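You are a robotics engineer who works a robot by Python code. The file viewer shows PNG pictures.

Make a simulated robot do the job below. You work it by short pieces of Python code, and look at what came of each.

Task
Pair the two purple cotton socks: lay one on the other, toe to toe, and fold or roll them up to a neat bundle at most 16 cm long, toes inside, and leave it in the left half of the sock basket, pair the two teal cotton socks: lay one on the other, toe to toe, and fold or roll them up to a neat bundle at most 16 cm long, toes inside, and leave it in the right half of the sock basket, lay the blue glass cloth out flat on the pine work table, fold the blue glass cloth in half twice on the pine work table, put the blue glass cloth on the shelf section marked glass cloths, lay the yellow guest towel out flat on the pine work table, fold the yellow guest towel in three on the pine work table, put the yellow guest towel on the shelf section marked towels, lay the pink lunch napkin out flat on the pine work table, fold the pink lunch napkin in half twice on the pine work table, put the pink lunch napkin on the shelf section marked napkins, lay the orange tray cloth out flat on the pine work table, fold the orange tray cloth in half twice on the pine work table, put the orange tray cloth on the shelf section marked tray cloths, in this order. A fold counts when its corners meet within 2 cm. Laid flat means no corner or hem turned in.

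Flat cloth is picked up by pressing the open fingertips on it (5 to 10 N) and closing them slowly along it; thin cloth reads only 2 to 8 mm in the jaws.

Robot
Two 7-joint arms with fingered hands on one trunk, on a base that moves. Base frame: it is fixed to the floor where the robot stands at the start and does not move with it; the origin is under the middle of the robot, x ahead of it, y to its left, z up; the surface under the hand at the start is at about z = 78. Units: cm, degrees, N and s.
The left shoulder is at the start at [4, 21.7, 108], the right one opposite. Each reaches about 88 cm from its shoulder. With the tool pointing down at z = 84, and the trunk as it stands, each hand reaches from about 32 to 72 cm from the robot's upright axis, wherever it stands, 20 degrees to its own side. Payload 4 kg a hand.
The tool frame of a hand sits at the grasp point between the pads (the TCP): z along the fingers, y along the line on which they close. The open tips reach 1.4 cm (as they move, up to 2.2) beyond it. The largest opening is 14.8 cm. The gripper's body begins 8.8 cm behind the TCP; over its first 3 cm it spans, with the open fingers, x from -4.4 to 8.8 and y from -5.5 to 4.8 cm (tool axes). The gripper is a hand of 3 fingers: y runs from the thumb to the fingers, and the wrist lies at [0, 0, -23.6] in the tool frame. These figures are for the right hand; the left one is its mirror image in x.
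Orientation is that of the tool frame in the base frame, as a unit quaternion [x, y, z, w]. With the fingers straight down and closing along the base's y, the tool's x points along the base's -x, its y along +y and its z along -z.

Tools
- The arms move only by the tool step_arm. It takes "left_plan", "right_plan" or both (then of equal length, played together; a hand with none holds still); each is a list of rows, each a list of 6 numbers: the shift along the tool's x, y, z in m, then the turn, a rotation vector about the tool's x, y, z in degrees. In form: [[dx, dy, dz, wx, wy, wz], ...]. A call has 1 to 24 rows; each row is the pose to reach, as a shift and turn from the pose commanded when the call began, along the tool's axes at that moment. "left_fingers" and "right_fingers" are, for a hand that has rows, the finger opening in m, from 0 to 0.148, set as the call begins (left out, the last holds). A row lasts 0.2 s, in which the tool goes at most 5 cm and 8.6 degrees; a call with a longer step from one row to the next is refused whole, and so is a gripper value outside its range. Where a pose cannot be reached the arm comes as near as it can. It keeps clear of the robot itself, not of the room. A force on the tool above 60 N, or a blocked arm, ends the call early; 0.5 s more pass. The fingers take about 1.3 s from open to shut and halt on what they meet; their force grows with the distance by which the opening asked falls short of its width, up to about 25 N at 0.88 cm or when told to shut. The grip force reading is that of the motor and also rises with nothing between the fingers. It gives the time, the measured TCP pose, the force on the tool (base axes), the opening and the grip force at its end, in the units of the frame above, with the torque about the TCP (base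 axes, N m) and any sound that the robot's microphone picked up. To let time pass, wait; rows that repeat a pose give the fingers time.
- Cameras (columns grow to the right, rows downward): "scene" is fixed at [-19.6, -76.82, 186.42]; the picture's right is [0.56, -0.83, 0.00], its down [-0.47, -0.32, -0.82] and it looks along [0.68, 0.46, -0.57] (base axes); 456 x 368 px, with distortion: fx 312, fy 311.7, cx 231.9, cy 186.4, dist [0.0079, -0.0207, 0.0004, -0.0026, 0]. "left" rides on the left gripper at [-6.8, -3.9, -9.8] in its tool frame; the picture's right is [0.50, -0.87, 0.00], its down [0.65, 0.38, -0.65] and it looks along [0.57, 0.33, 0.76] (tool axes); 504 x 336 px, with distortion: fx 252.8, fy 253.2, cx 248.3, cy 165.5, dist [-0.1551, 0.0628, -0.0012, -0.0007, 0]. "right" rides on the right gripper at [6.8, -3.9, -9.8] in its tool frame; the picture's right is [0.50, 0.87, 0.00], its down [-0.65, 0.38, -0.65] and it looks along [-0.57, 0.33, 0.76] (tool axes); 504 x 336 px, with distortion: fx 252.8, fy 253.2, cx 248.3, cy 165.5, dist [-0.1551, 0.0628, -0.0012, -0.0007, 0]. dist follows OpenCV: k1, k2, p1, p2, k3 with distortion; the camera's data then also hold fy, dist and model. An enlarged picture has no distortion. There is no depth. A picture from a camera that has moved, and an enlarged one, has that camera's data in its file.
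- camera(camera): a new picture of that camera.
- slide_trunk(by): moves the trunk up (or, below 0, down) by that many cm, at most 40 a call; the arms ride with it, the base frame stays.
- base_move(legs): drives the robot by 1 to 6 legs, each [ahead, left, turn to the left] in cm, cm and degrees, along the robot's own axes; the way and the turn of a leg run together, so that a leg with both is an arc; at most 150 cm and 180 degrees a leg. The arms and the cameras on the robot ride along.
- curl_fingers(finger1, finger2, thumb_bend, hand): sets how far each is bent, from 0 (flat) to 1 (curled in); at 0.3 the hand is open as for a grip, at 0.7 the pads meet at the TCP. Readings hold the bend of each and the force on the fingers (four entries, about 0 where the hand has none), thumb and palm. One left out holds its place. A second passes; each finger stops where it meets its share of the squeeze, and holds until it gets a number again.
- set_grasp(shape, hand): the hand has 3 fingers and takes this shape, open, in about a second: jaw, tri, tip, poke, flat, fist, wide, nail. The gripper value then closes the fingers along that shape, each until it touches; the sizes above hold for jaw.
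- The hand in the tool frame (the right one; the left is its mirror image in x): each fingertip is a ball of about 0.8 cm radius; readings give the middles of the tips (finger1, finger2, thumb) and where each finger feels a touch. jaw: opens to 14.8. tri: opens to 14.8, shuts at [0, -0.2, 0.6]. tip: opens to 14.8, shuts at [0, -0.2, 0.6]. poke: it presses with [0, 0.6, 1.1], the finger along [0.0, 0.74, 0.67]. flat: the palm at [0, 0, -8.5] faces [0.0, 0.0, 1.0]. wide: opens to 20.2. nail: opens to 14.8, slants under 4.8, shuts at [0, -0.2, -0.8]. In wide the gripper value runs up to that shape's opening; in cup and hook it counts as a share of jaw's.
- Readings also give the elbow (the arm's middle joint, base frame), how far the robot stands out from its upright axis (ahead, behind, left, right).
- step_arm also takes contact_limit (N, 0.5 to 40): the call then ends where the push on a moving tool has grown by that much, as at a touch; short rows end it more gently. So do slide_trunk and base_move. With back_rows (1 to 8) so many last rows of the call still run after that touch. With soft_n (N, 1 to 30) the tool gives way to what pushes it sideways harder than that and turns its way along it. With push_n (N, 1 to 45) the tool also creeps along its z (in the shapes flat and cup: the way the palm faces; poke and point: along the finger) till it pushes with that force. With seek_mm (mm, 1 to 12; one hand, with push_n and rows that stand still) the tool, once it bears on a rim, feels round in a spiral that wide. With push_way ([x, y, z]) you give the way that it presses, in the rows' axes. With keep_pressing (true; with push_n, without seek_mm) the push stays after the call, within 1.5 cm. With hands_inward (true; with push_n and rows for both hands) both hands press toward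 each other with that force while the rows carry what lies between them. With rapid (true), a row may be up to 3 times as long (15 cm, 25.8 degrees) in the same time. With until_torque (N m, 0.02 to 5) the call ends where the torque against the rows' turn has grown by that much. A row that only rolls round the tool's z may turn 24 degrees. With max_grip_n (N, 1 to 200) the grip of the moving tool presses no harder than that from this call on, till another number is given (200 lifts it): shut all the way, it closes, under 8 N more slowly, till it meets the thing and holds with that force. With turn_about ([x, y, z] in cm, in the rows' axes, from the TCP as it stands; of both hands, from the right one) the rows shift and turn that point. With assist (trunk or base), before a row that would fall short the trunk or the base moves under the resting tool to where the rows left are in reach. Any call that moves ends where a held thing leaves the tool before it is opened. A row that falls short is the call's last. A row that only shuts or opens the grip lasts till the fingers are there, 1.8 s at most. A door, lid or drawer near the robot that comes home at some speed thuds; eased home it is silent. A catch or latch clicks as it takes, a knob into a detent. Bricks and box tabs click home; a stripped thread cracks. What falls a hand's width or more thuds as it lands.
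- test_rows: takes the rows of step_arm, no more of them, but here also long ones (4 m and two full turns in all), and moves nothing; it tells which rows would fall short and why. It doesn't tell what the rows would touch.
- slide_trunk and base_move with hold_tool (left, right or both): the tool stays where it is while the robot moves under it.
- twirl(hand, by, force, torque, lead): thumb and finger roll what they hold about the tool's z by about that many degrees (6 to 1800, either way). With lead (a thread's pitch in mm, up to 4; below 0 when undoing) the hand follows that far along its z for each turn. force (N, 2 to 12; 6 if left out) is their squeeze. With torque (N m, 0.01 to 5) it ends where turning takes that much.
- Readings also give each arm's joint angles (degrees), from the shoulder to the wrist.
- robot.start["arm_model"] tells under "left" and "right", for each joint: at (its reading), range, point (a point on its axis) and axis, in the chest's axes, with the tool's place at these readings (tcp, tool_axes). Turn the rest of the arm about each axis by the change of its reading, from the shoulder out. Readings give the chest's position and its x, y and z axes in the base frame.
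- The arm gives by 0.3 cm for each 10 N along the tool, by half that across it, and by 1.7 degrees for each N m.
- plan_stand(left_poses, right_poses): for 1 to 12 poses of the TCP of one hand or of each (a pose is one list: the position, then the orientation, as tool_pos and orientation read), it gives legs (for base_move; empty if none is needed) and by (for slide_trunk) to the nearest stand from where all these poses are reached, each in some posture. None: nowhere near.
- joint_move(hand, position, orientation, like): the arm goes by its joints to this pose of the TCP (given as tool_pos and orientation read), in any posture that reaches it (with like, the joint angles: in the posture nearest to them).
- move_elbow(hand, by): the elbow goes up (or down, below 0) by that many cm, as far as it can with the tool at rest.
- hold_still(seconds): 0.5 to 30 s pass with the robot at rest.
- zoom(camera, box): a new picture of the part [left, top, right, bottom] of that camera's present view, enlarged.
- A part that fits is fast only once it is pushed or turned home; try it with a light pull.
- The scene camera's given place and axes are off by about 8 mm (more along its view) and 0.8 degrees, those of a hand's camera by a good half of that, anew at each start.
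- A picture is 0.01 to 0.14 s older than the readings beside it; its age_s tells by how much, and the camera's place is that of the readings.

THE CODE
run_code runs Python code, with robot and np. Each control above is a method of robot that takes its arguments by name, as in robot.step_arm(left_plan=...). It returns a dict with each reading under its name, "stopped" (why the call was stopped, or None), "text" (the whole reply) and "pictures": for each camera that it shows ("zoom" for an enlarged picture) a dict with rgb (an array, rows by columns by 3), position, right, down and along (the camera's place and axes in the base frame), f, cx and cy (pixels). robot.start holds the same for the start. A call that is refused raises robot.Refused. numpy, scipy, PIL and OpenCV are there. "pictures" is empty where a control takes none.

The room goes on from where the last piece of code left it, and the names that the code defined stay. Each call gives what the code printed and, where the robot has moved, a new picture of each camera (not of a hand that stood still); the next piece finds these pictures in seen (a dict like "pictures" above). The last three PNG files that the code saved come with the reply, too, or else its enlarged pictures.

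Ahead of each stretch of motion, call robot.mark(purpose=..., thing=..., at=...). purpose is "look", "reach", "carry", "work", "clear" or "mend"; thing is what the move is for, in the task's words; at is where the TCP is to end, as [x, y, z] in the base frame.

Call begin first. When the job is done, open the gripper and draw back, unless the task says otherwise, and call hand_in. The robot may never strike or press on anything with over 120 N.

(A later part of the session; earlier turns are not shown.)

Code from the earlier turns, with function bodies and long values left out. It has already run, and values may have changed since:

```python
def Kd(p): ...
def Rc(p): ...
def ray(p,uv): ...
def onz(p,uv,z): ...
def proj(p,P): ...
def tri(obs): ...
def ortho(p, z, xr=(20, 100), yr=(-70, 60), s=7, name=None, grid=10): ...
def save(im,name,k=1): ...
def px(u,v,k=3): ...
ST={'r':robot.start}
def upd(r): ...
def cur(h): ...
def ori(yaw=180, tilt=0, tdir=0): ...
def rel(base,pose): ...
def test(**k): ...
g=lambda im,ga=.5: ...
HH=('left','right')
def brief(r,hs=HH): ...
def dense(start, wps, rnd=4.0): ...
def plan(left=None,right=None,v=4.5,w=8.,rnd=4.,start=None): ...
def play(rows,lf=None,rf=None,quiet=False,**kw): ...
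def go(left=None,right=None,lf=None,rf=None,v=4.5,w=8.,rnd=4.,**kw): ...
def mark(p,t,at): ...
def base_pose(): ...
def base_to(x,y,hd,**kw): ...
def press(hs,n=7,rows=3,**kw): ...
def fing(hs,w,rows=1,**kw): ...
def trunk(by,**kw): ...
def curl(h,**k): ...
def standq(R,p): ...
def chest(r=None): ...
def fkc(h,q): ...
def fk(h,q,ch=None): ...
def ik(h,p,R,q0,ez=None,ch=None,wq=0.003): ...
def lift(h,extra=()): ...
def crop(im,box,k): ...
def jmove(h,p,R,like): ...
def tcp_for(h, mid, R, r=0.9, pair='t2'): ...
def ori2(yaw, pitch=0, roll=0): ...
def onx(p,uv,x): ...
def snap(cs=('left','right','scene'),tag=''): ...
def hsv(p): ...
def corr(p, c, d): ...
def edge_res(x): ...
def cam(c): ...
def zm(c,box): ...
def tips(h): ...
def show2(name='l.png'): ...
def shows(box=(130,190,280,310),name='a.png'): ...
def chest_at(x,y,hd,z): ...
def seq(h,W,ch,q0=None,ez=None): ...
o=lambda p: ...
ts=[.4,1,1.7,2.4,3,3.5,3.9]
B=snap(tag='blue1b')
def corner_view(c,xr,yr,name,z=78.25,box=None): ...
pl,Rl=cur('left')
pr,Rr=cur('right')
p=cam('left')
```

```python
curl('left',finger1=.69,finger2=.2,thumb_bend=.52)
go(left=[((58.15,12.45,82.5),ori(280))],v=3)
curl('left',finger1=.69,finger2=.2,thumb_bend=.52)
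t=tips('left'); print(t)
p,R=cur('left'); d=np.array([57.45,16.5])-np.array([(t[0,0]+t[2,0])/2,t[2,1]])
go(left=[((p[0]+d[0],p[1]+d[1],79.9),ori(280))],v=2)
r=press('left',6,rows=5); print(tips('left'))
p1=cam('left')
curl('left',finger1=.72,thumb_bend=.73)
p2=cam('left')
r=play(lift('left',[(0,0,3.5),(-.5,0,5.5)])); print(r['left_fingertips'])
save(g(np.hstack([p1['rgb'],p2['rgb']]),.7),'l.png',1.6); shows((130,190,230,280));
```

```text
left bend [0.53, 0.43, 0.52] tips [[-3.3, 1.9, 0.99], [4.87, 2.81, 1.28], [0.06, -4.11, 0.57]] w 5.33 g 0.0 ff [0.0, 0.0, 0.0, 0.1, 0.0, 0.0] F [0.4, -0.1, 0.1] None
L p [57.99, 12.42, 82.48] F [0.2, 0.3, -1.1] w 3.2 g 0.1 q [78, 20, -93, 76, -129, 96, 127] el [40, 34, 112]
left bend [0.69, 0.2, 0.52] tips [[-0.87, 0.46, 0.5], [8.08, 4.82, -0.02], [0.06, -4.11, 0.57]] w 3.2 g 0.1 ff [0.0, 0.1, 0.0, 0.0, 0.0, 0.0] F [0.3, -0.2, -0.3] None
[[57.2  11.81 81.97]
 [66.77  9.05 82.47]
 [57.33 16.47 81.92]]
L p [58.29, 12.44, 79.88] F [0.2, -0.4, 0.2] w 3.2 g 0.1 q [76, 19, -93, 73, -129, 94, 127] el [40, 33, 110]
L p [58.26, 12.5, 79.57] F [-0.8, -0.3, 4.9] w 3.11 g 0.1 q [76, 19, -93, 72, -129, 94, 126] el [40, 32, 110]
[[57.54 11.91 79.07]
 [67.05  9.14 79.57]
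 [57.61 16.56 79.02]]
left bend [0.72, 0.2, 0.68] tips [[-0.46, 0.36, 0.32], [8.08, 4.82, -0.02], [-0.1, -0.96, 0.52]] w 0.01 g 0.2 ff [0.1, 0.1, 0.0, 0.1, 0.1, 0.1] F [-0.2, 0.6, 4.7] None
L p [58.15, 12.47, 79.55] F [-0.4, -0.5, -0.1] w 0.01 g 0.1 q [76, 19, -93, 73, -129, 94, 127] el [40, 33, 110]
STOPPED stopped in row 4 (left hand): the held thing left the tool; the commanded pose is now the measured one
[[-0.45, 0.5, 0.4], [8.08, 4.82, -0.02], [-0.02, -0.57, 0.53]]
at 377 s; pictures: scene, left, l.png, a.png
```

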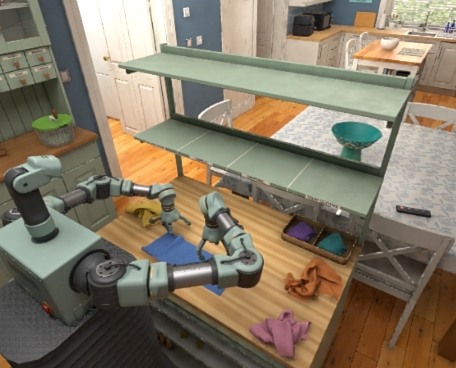

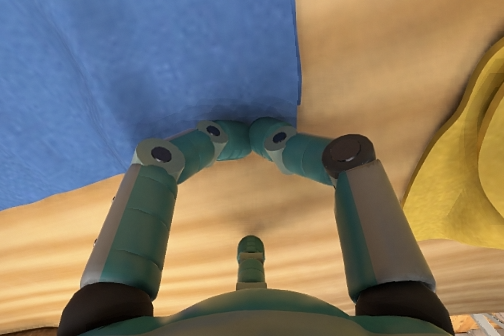

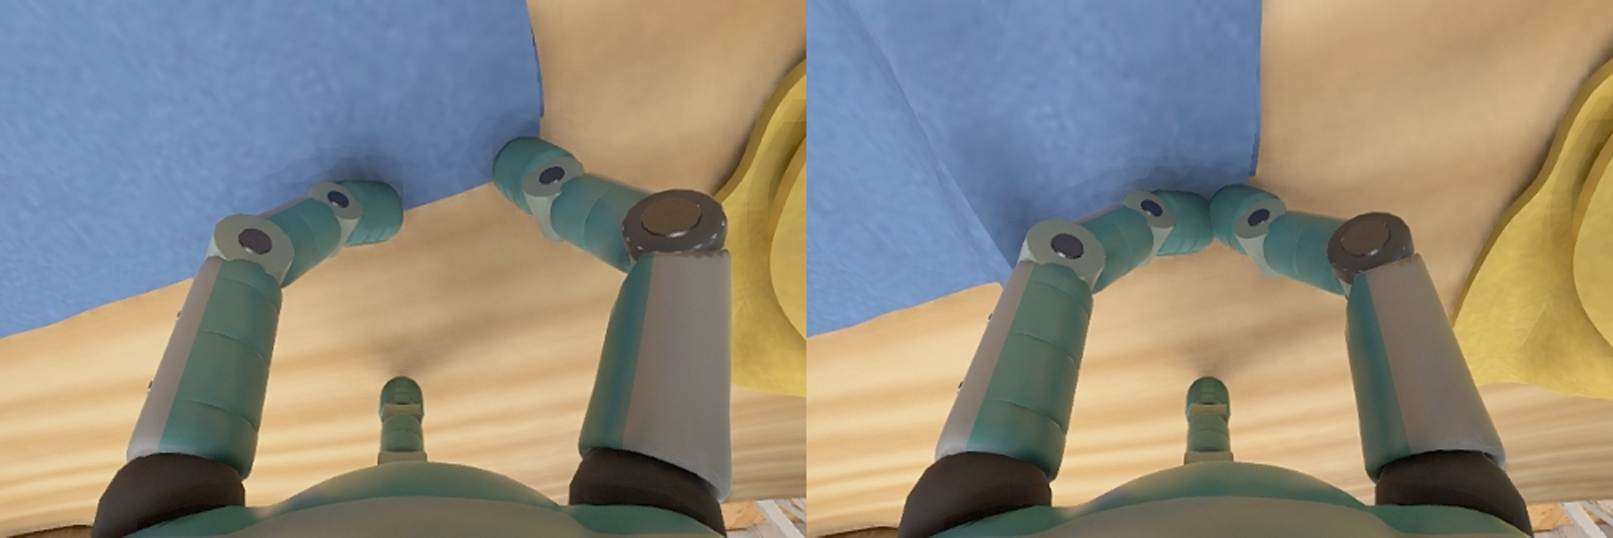

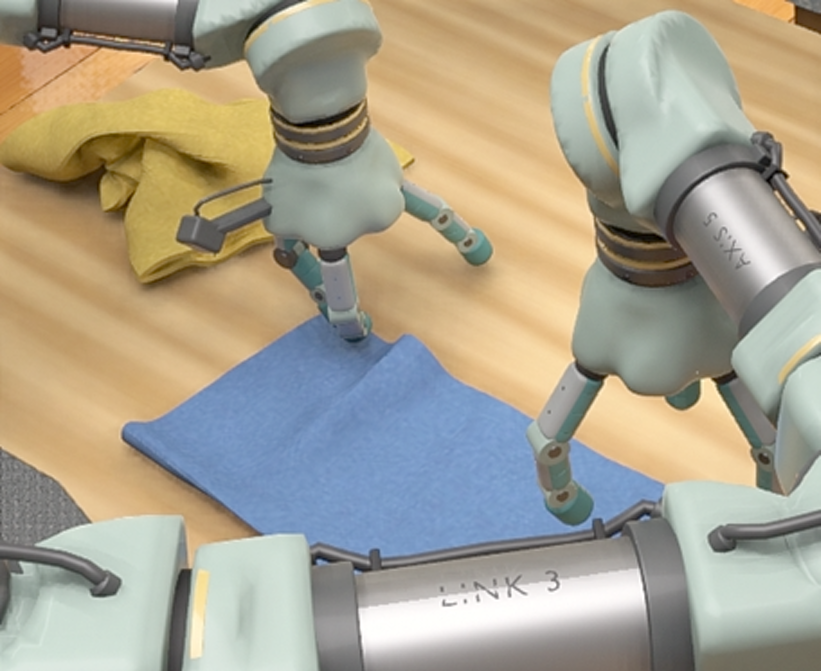

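```python
import inspect
p=cam('scene'); save(p['rgb'],'s0.png',2)
p=cam('left'); save(p['rgb'],'l0.png',2)
p=cam('right'); save(p['rgb'],'r0.png',2)
```

```text
at 377 s; pictures: s0.png, l0.png, r0.png
```

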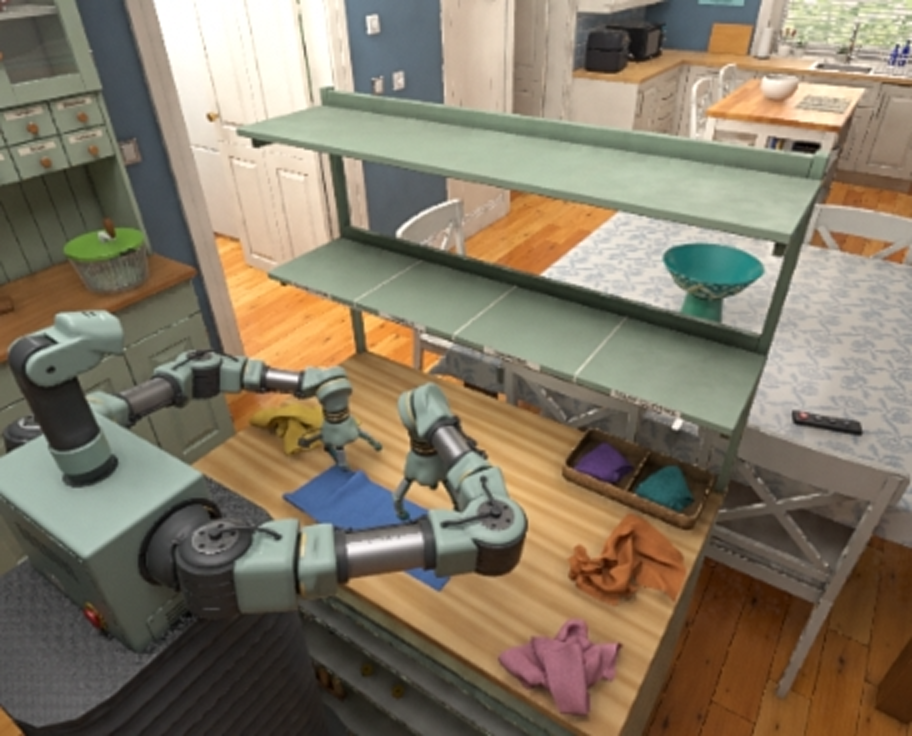

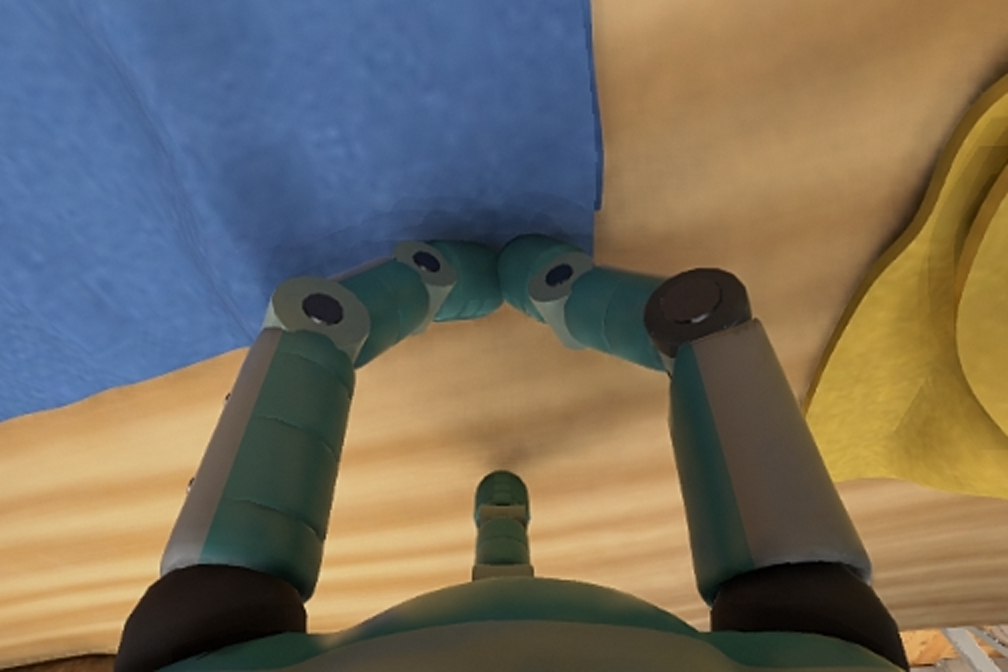

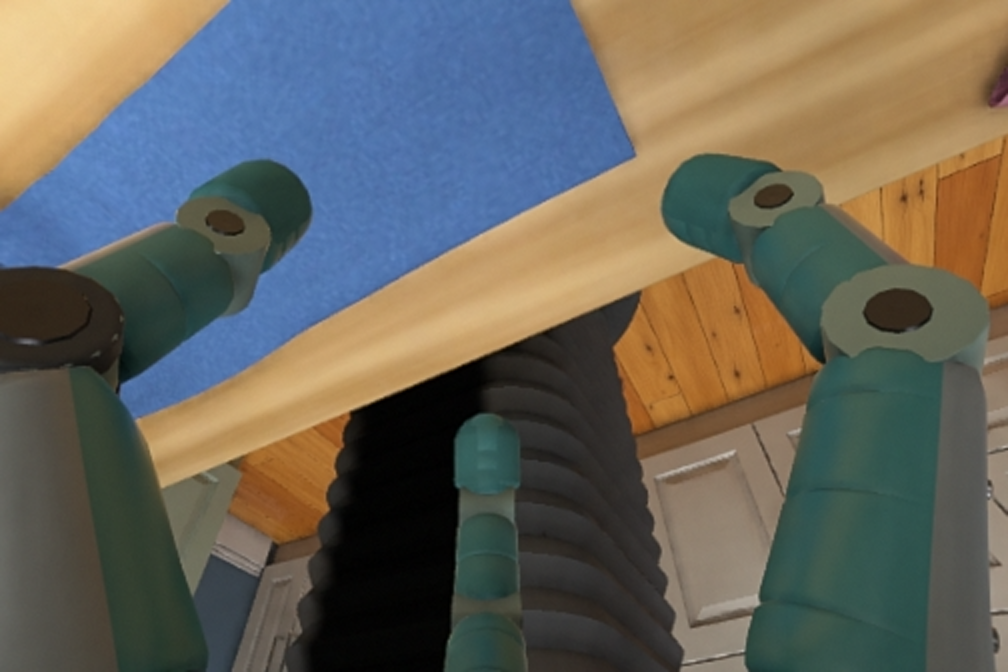

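```python
print(tips('left'), cur('left')[0])
r=ST['r']; print({k:v for k,v in r.items() if k.startswith('left') })
p=zm('left',(190,60,340,180)); save(g(p['rgb'],.7),'a.png',1.6)
p=cam('left'); im=ortho(p,78.3,(36,64),(-6,22),30,grid=2)[0]; save(g(im,.8),'b.png')
shows((125,200,245,305),'c.png')
```

```text
[[57.79 11.9  79.15]
 [66.95  9.14 79.56]
 [58.03 13.03 79.02]] [58.15 12.47 79.55]
{'left_tool_pos': [58.15, 12.47, 79.55], 'left_orientation': [0.996, 0.088, 0.0, -0.001], 'left_wrist_force': [-0.4, -0.5, -0.1], 'left_ft_torque': [0.04, 0.02, 0.02], 'left_gripper_width': 0.01, 'left_finger_force': 0.1, 'left_shape': 'fingers', 'left_bend': [0.71, 0.2, 0.7], 'left_finger forces': [0.0, 0.1, 0.1, 0.1, 0.0, 0.1], 'left_fingertips': [[-0.45, 0.5, 0.4], [8.08, 4.82, -0.02], [-0.02, -0.57, 0.53]], 'left_joint angles': [75.5, 19.1, -93.2, 72.9, -129.2, 93.8, 126.8], 'left_elbow': [39.67, 33.02, 109.58], "left joints allow a turn about the tool's z of": [300.0, -60.0]}
at 377 s; pictures: a.png, b.png, c.png
```

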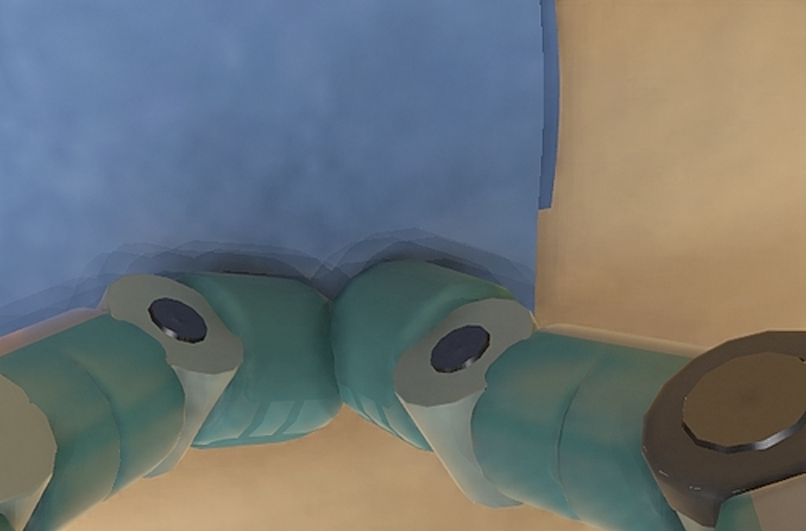

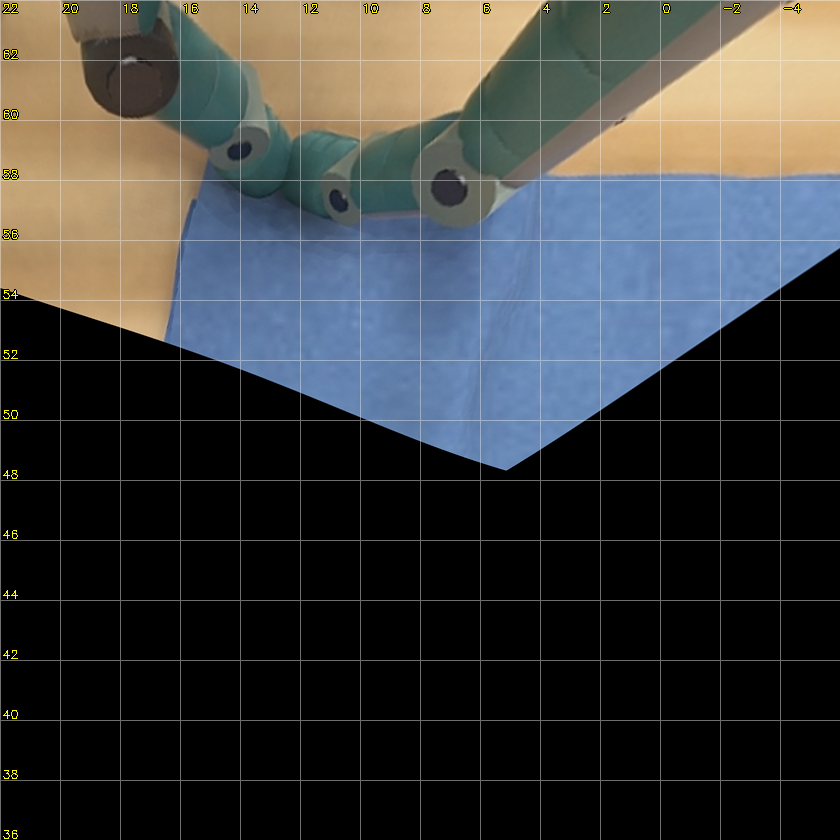

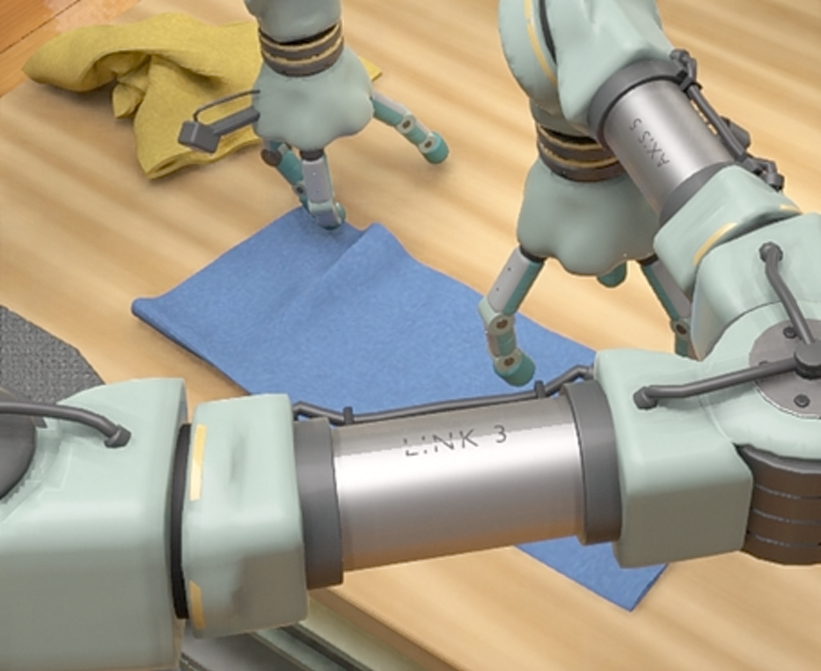

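```python
R=ori(285)
mid=np.array([57.6,11.9,80.4])
pt=tcp_for('left',mid,R,r=2.95,pair='t1'); print(pt)
mark('mend','blue glass cloth',pt)
p0,R0=cur('left')
play({'left':[(p0+[0,0,.7],R0),(pt+[0,0,.1],R),(pt,R)]})
curl('left',finger1=.58,thumb_bend=.58)
print(tips('left'))
p=cam('left'); im=ortho(p,78.25,(51,63),(6,18),66,grid=1)[0]; save(g(im,.8),'b.png')
p=zm('left',(150,40,370,200)); save(g(p['rgb'],.7),'a.png',1.6)
```

```text
[59.02 11.52 80.9 ]
L p [58.98, 11.47, 80.94] F [-0.7, 0.5, 1.0] w 0.01 g 0.1 q [77, 17, -92, 70, -129, 96, 130] el [40, 32, 110]
left bend [0.58, 0.2, 0.57] tips [[-2.59, 1.52, 0.59], [8.08, 4.82, -0.02], [-0.05, -3.14, 0.61]] w 3.86 g 0.1 ff [0.0, 0.0, 0.0, 0.1, 0.0, 0.0] F [-1.0, 0.3, -0.7] None
[[56.87  9.37 80.38]
 [68.03  8.86 80.91]
 [58.16 14.52 80.37]]
at 379 s; pictures: scene, left, b.png, a.png
```

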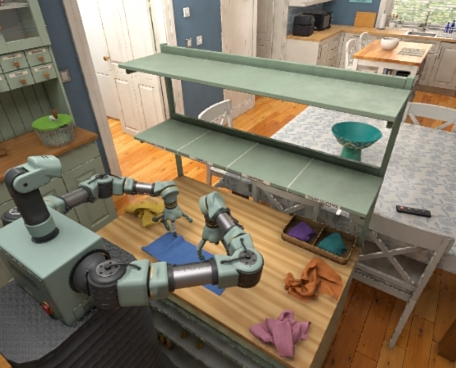

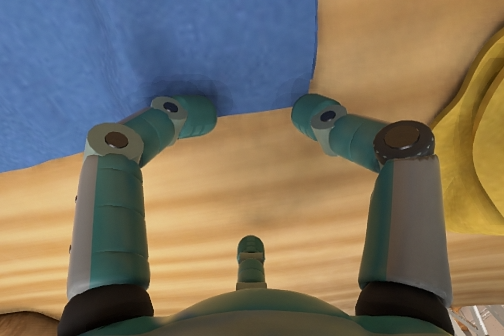

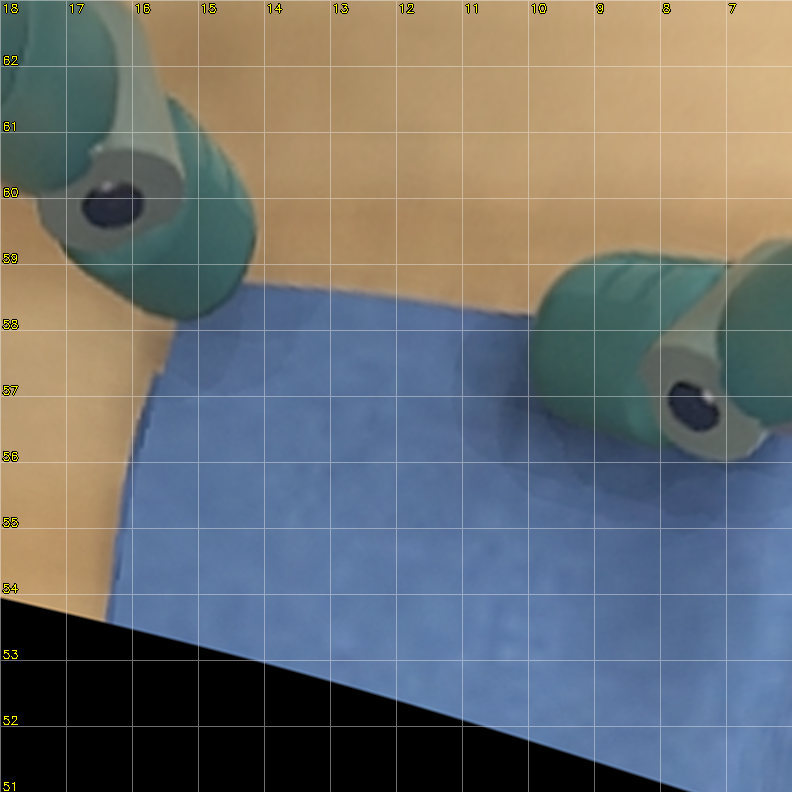

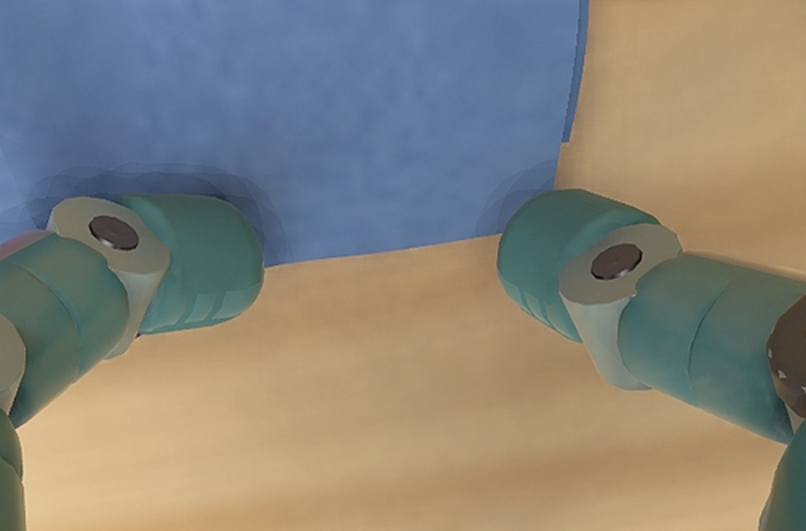

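```python
R=ori(292.5)
t=np.array(ST['r']['left_fingertips']); m=(t[0]+t[2])/2
pt=np.array([57.85,11.65,0])-R.apply(m); pt[2]=80.1; print(pt)
mark('mend','blue glass cloth',pt)
play({'left':[(pt+[0,0,.4],R),(pt,R)]})
press('left',8,rows=5)
print(tips('left'))
p=zm('left',(150,40,370,200)); save(g(p['rgb'],.7),'a.png',1.2)
curl('left',finger1=.74,thumb_bend=.74)
p=zm('left',(150,40,370,200)); save(g(p['rgb'],.7),'b.png',1.6)
shows((125,200,245,305),'c.png')
```

```text
[59.38 11.41 80.1 ]
L p [59.45, 11.52, 80.2] F [-0.4, -0.6, 0.1] w 4.05 g 0.1 q [75, 17, -91, 69, -130, 95, 137] el [40, 32, 109]
L p [59.34, 11.41, 79.58] F [-1.7, 0.6, 8.9] w 4.04 g 0.1 q [75, 16, -91, 68, -130, 95, 137] el [40, 31, 109]
[[57.34  9.   79.07]
 [68.65 10.09 79.6 ]
 [58.08 14.29 78.97]]
left bend [0.68, 0.2, 0.71] tips [[-1.01, 0.64, 0.39], [8.08, 4.82, -0.02], [0.03, -0.55, 0.39]] w 0.11 g 0.0 ff [0.0, 0.1, 0.0, 0.0, 0.1, 0.1] F [-1.5, -0.1, 5.5] None
at 383 s; pictures: scene, left, a.png, b.png, c.png
```

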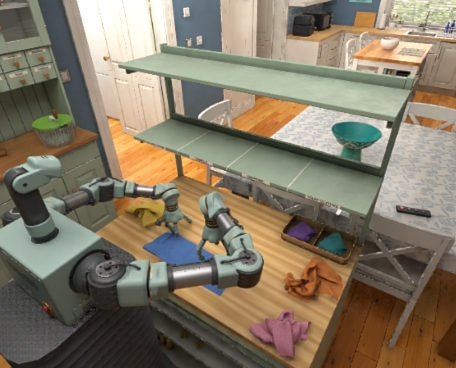

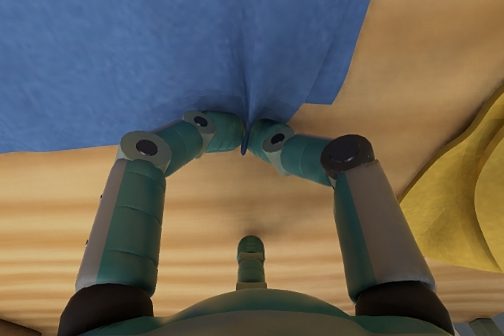

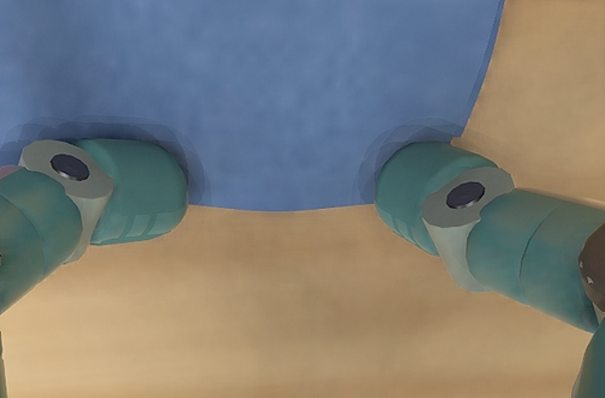

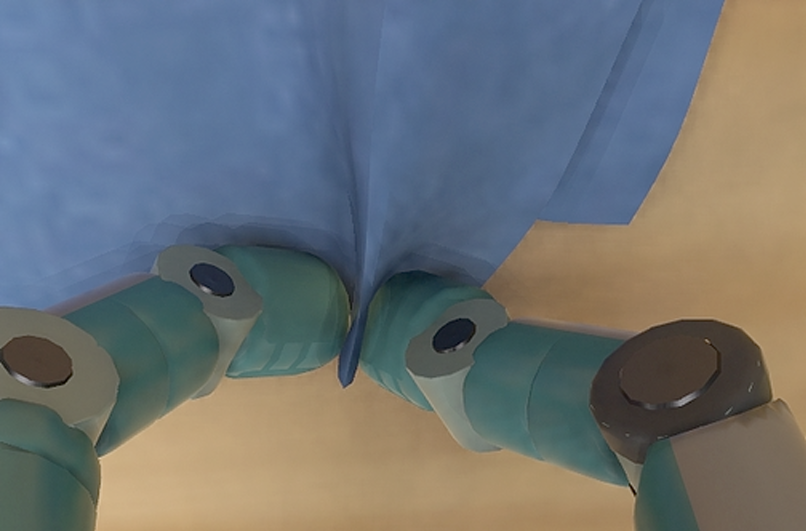

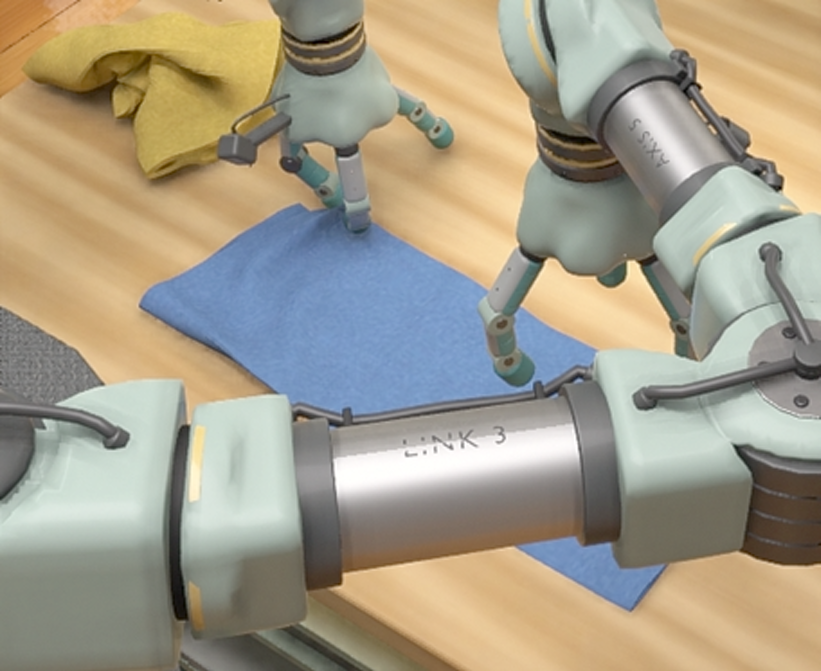

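```python
r=robot.camera(camera='left'); print({k:v for k,v in r.items() if k.startswith('left')})
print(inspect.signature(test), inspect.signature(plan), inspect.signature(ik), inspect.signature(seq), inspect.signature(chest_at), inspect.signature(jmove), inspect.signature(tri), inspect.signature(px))
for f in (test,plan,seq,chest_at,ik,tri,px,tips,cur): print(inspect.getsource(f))
print(cur('right')[0], ST['r']['chest position'])
```

```text
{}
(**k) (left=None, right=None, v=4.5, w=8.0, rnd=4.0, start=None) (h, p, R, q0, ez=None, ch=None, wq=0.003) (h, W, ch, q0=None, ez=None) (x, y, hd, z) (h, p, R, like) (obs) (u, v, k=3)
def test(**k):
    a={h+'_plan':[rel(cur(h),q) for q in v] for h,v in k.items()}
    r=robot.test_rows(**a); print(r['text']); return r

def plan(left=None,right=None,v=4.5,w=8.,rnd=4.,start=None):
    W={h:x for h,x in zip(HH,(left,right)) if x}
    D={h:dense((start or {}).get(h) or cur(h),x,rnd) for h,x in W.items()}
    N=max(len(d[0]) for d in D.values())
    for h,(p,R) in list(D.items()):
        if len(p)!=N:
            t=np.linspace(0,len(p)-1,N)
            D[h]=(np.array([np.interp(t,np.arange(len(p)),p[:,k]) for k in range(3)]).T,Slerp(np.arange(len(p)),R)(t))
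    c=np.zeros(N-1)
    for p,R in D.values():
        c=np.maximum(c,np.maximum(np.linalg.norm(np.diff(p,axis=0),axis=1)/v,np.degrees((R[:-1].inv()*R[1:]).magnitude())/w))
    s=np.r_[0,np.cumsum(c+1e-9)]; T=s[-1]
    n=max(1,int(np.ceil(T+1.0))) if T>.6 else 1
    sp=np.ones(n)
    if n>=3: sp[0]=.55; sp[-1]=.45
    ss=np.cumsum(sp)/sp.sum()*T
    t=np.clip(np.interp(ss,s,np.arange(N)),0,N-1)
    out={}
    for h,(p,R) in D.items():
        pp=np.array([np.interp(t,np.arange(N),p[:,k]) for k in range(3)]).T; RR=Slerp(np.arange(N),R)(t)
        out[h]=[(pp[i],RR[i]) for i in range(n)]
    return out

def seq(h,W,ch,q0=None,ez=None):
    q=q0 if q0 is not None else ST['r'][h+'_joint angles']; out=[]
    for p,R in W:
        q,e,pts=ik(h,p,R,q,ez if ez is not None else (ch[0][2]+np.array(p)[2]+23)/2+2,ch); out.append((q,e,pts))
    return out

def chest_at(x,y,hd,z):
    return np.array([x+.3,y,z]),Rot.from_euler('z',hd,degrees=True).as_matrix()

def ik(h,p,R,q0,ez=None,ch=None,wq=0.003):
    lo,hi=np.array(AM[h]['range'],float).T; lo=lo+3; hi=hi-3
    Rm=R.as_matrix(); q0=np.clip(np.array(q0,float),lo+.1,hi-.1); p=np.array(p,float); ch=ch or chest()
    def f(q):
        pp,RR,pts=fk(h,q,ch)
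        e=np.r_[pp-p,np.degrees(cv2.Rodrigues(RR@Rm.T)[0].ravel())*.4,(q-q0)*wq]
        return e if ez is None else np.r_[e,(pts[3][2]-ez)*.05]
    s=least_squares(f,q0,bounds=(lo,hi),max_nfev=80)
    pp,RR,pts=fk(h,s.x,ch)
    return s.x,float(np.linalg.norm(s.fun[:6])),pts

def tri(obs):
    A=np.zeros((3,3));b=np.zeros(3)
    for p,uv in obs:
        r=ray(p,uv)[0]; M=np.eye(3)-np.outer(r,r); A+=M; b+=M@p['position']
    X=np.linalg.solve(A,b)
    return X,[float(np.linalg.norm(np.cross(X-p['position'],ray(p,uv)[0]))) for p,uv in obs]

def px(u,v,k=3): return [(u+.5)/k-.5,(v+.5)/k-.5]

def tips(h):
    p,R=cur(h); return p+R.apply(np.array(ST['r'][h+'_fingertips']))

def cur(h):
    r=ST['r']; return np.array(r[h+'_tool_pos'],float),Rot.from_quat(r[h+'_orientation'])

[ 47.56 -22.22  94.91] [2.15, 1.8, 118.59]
at 383 s; pictures: none, as the robot has not moved
```

```python
p0,R0=cur('left')
Rl=ori(300)
W=[(np.array([57,9,92.]),R0),(np.array([50,5,118.]),Rl)]
r=test(left=W)
if 'short' not in r['text'] or 'No row' in r['text'] or 'none' in r['text'].lower():
    mark('mend','blue glass cloth',(50,5,131))
    a=lift('left')
    b=plan(left=W,start={'left':a['left'][-1]},v=4.)
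    play({'left':a['left']+b['left']})
    print(ST['r']['left_bend'],ST['r']['left_finger forces'])
```

```text
every row is in reach
left fingertips at the last pose, as now bent (base frame): [[49.3, 4.0, 117.2], [59.3, 5.2, 117.6], [49.7, 5.6, 117.2]]
L p [49.94, 5.08, 117.74] F [-0.6, 0.2, -1.0] w 0.04 g 0.0 q [114, 14, -84, 82, -115, 130, 145] el [38, 30, 134]
[0.68, 0.2, 0.71] [0.1, 0.0, 0.0, 0.0, 0.0, 0.1]
at 387 s; pictures: scene, left
```

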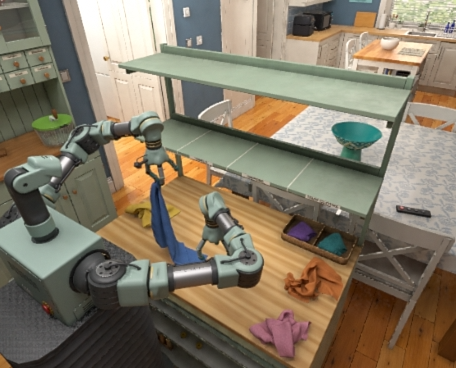

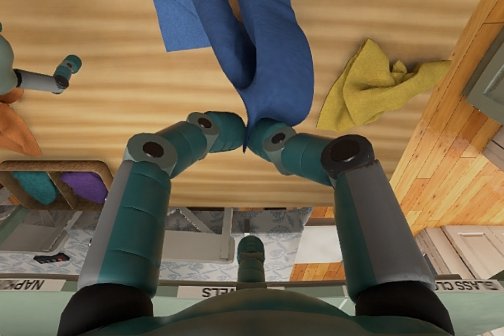

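```python
mark('mend','blue glass cloth',(50,5,131))
trunk(13)
print(cur('left')[0],cur('right')[0])
ps=zm('scene',(110,130,260,300)); save(g(ps['rgb'],.7),'a.png',1.8)
pr=cam('right'); save(g(pr['rgb'],.7),'b.png',2)
pl=cam('left'); save(g(pl['rgb'],.7),'c.png',2)
print(ps['rgb'].shape)
```

```text
chest [2.37, 1.79, 131.55] None
[ 49.99   5.32 130.48] [ 47.68 -22.14 107.84]
(373, 456, 3)
at 391 s; pictures: scene, right, left, a.png, b.png, c.png
```

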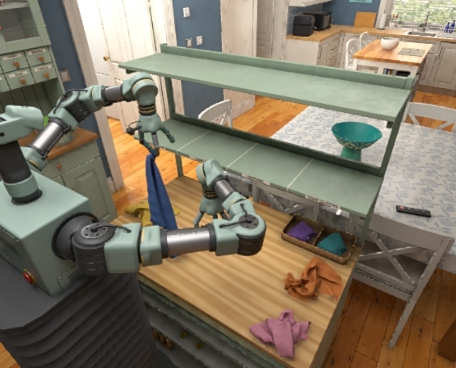

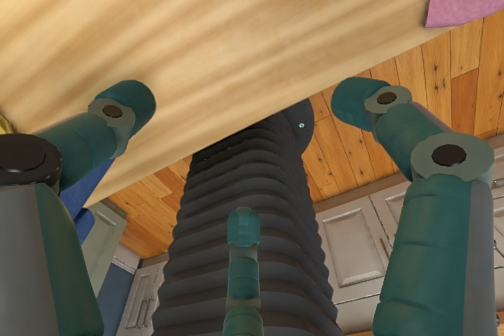

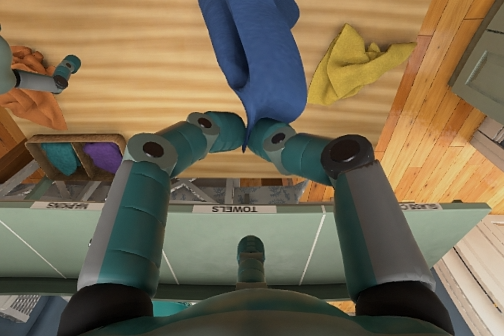

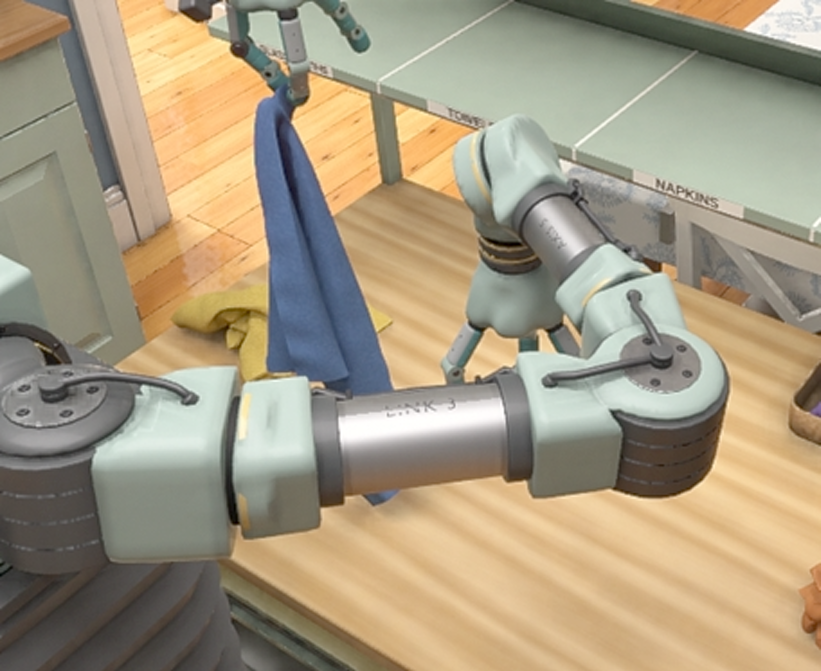

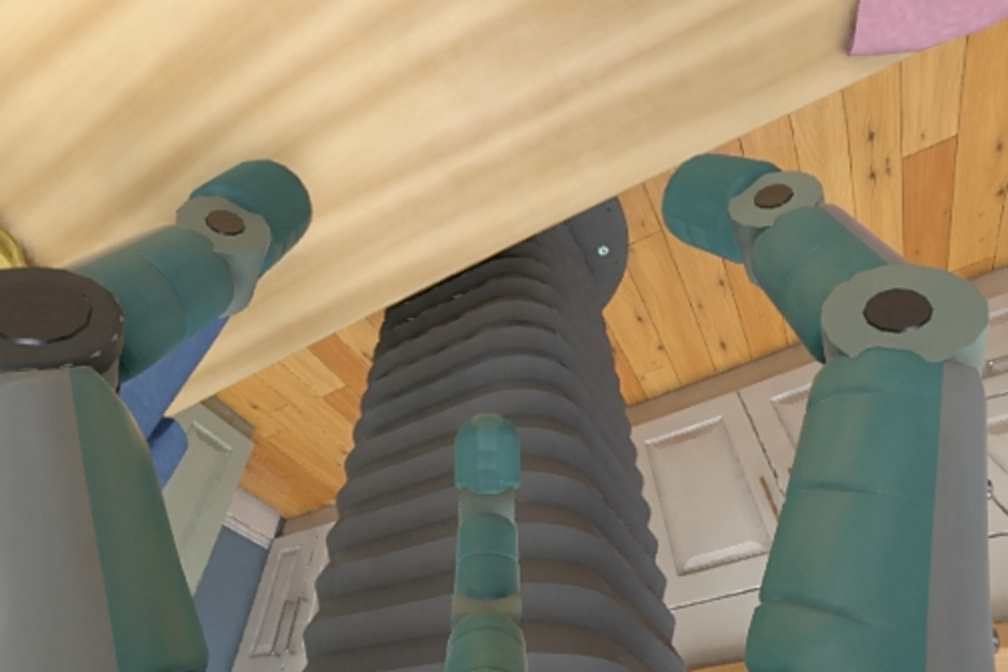

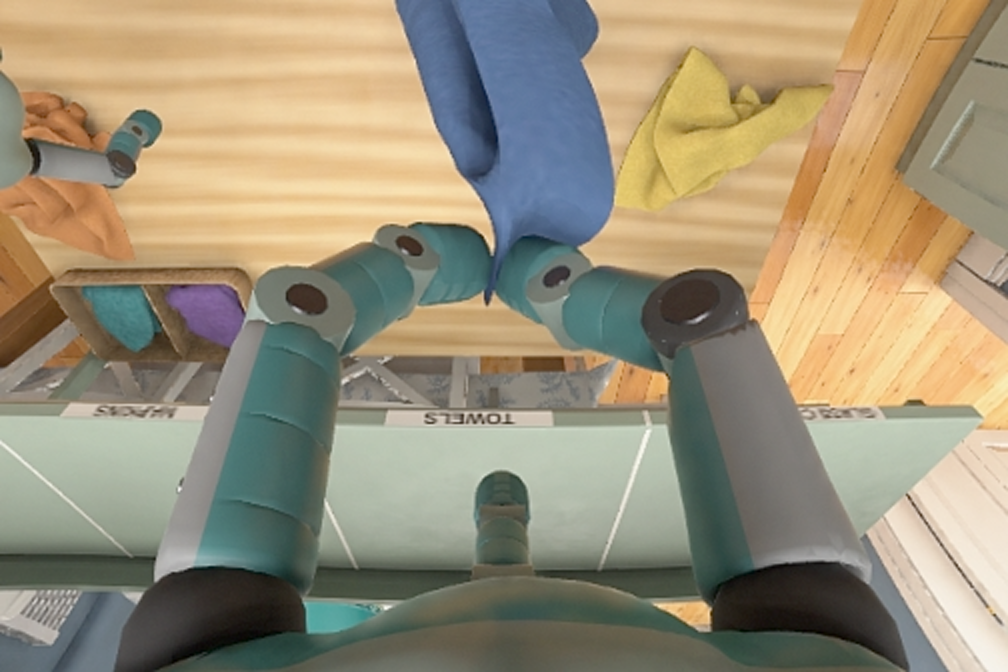

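```python
Rg=ori(210,68,90)
W=[(np.array([47,-17,93.]),Rg)]
r=test(right=W)
ch=chest()
pts=plan(right=W)['right']
for q,e,_ in seq('right',pts[::2],ch): print(q.round(0),round(e,2))
print(ST['r']['right_joint angles'])
```

```text
every row is in reach
right fingertips at the last pose, as now bent (base frame): [[47.0, -18.5, 87.9], [42.5, -15.5, 95.4], [51.6, -15.5, 95.4]]
[  92.   51.  -95.  112. -119.  100.   -1.] 0.0
[  89.   57. -100.  109. -103.   77.   -3.] 0.0
[  85.   60. -105.  104.  -82.   58.  -15.] 0.0
[  80.   59. -113.   95.  -50.   48.  -45.] 0.0
[  77.   52. -126.   82.  -12.   57.  -87.] 0.01
[82.5, 49.6, -79.6, 112.6, -133.0, 118.3, -7.5]
at 393 s; pictures: scene
```

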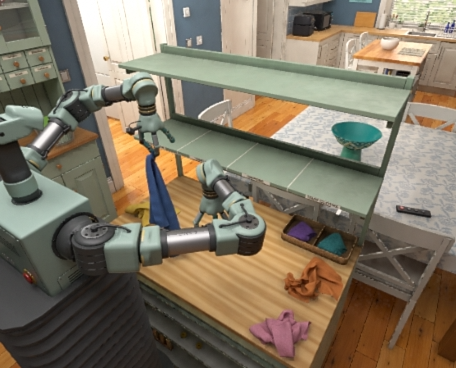

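```python
mark('mend','blue glass cloth',W[-1][0])
go(right=W)
ps=zm('scene',(110,150,240,300)); save(g(ps['rgb'],.7),'a.png',1.8)
pr=cam('right'); save(g(pr['rgb'],.7),'b.png',2)
pl=cam('left'); save(g(pl['rgb'],.7),'c.png',2)
```

```text
R p [47.03, -17.04, 93.15] F [-0.7, 0.2, -0.3] w 9.08 g 0.1 q [30, 49, -48, 79, -73, 78, -58] el [21, -46, 110]
at 396 s; pictures: scene, right, a.png, b.png, c.png
```

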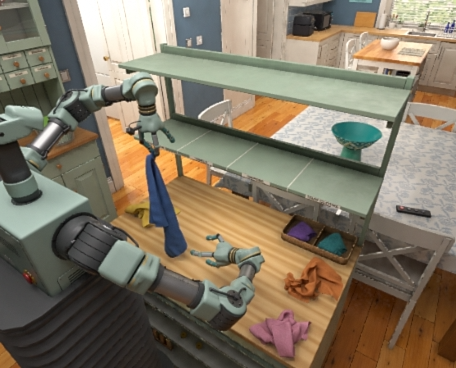

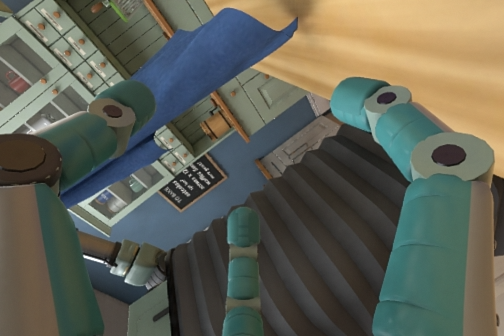

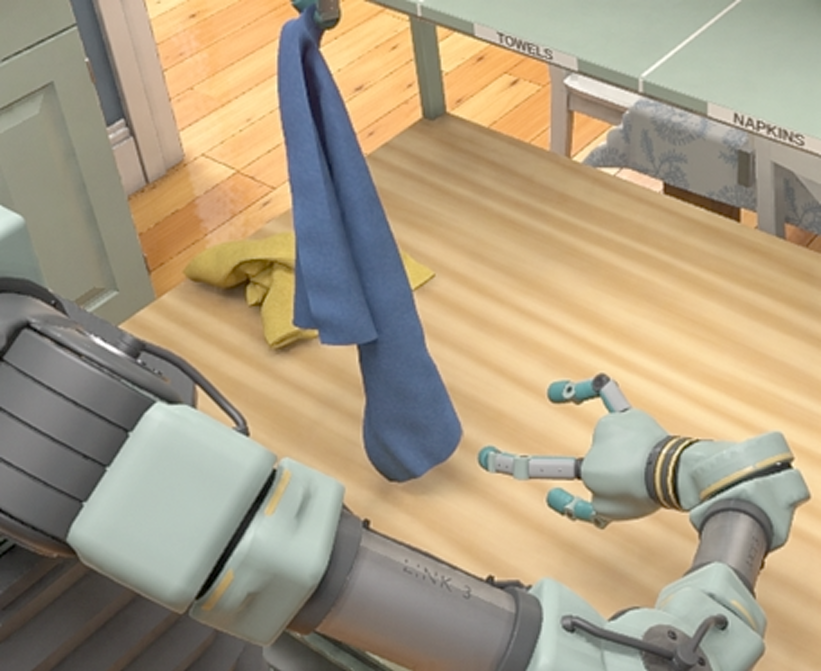

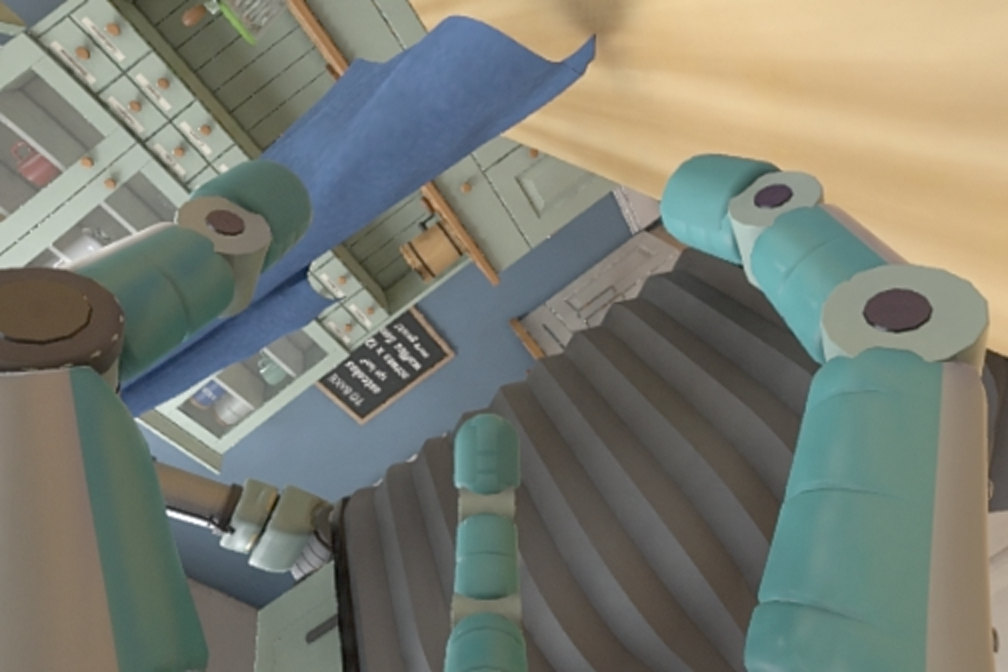

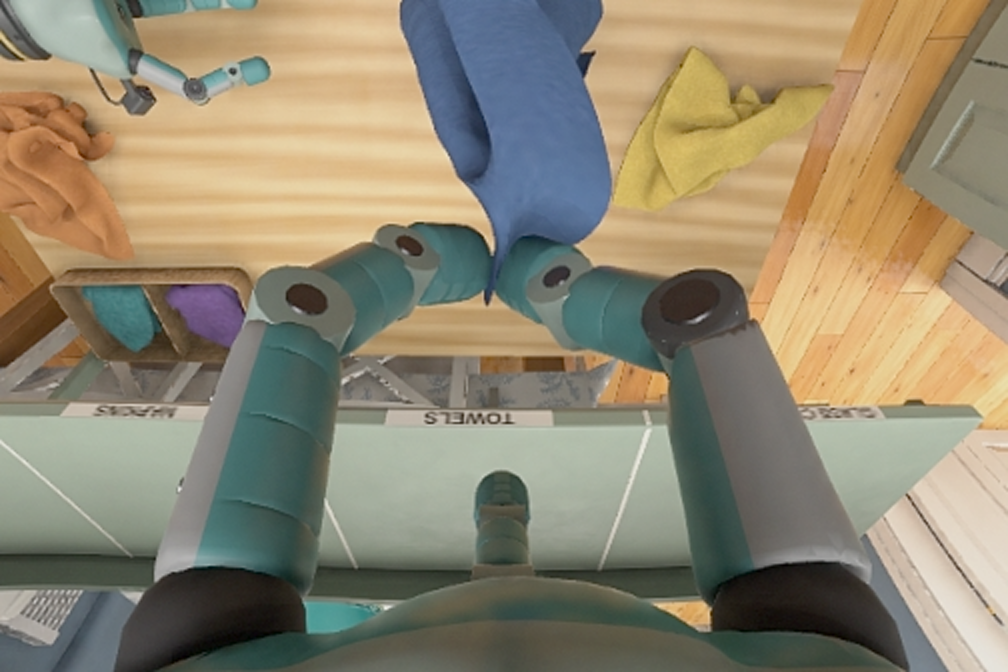

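```python
print('B',tri([(pr,px(355,60,2)),(pl,px(595,52,2))]))
print('C',tri([(pr,px(595,37,2)),(ps,px(400,483,1.8))]))
print('D',tri([(pr,px(310,270,2)),(ps,px(378,338,1.8))]))
z1=zm('right',(120,0,320,150)); save(g(z1['rgb'],.6),'a.png',2)
z2=zm('left',(180,0,330,110)); save(g(z2['rgb'],.6),'b.png',2)
z3=zm('scene',(140,190,200,270)); save(g(z3['rgb'],.6),'c.png',2)
print(z1['rgb'].shape,z2['rgb'].shape,z3['rgb'].shape)
```

```text
B (array([52.16, 14.26, 90.04]), [0.03961285100149564, 0.039612851001479064])
C (array([46.26,  1.49, 78.63]), [0.1599222603700621, 0.15992226037007007])
D (array([45.57, -0.08, 99.55]), [0.10154013619113615, 0.1015401361911403])
(332, 504, 3) (332, 504, 3) (373, 456, 3)
at 396 s; pictures: a.png, b.png, c.png
```

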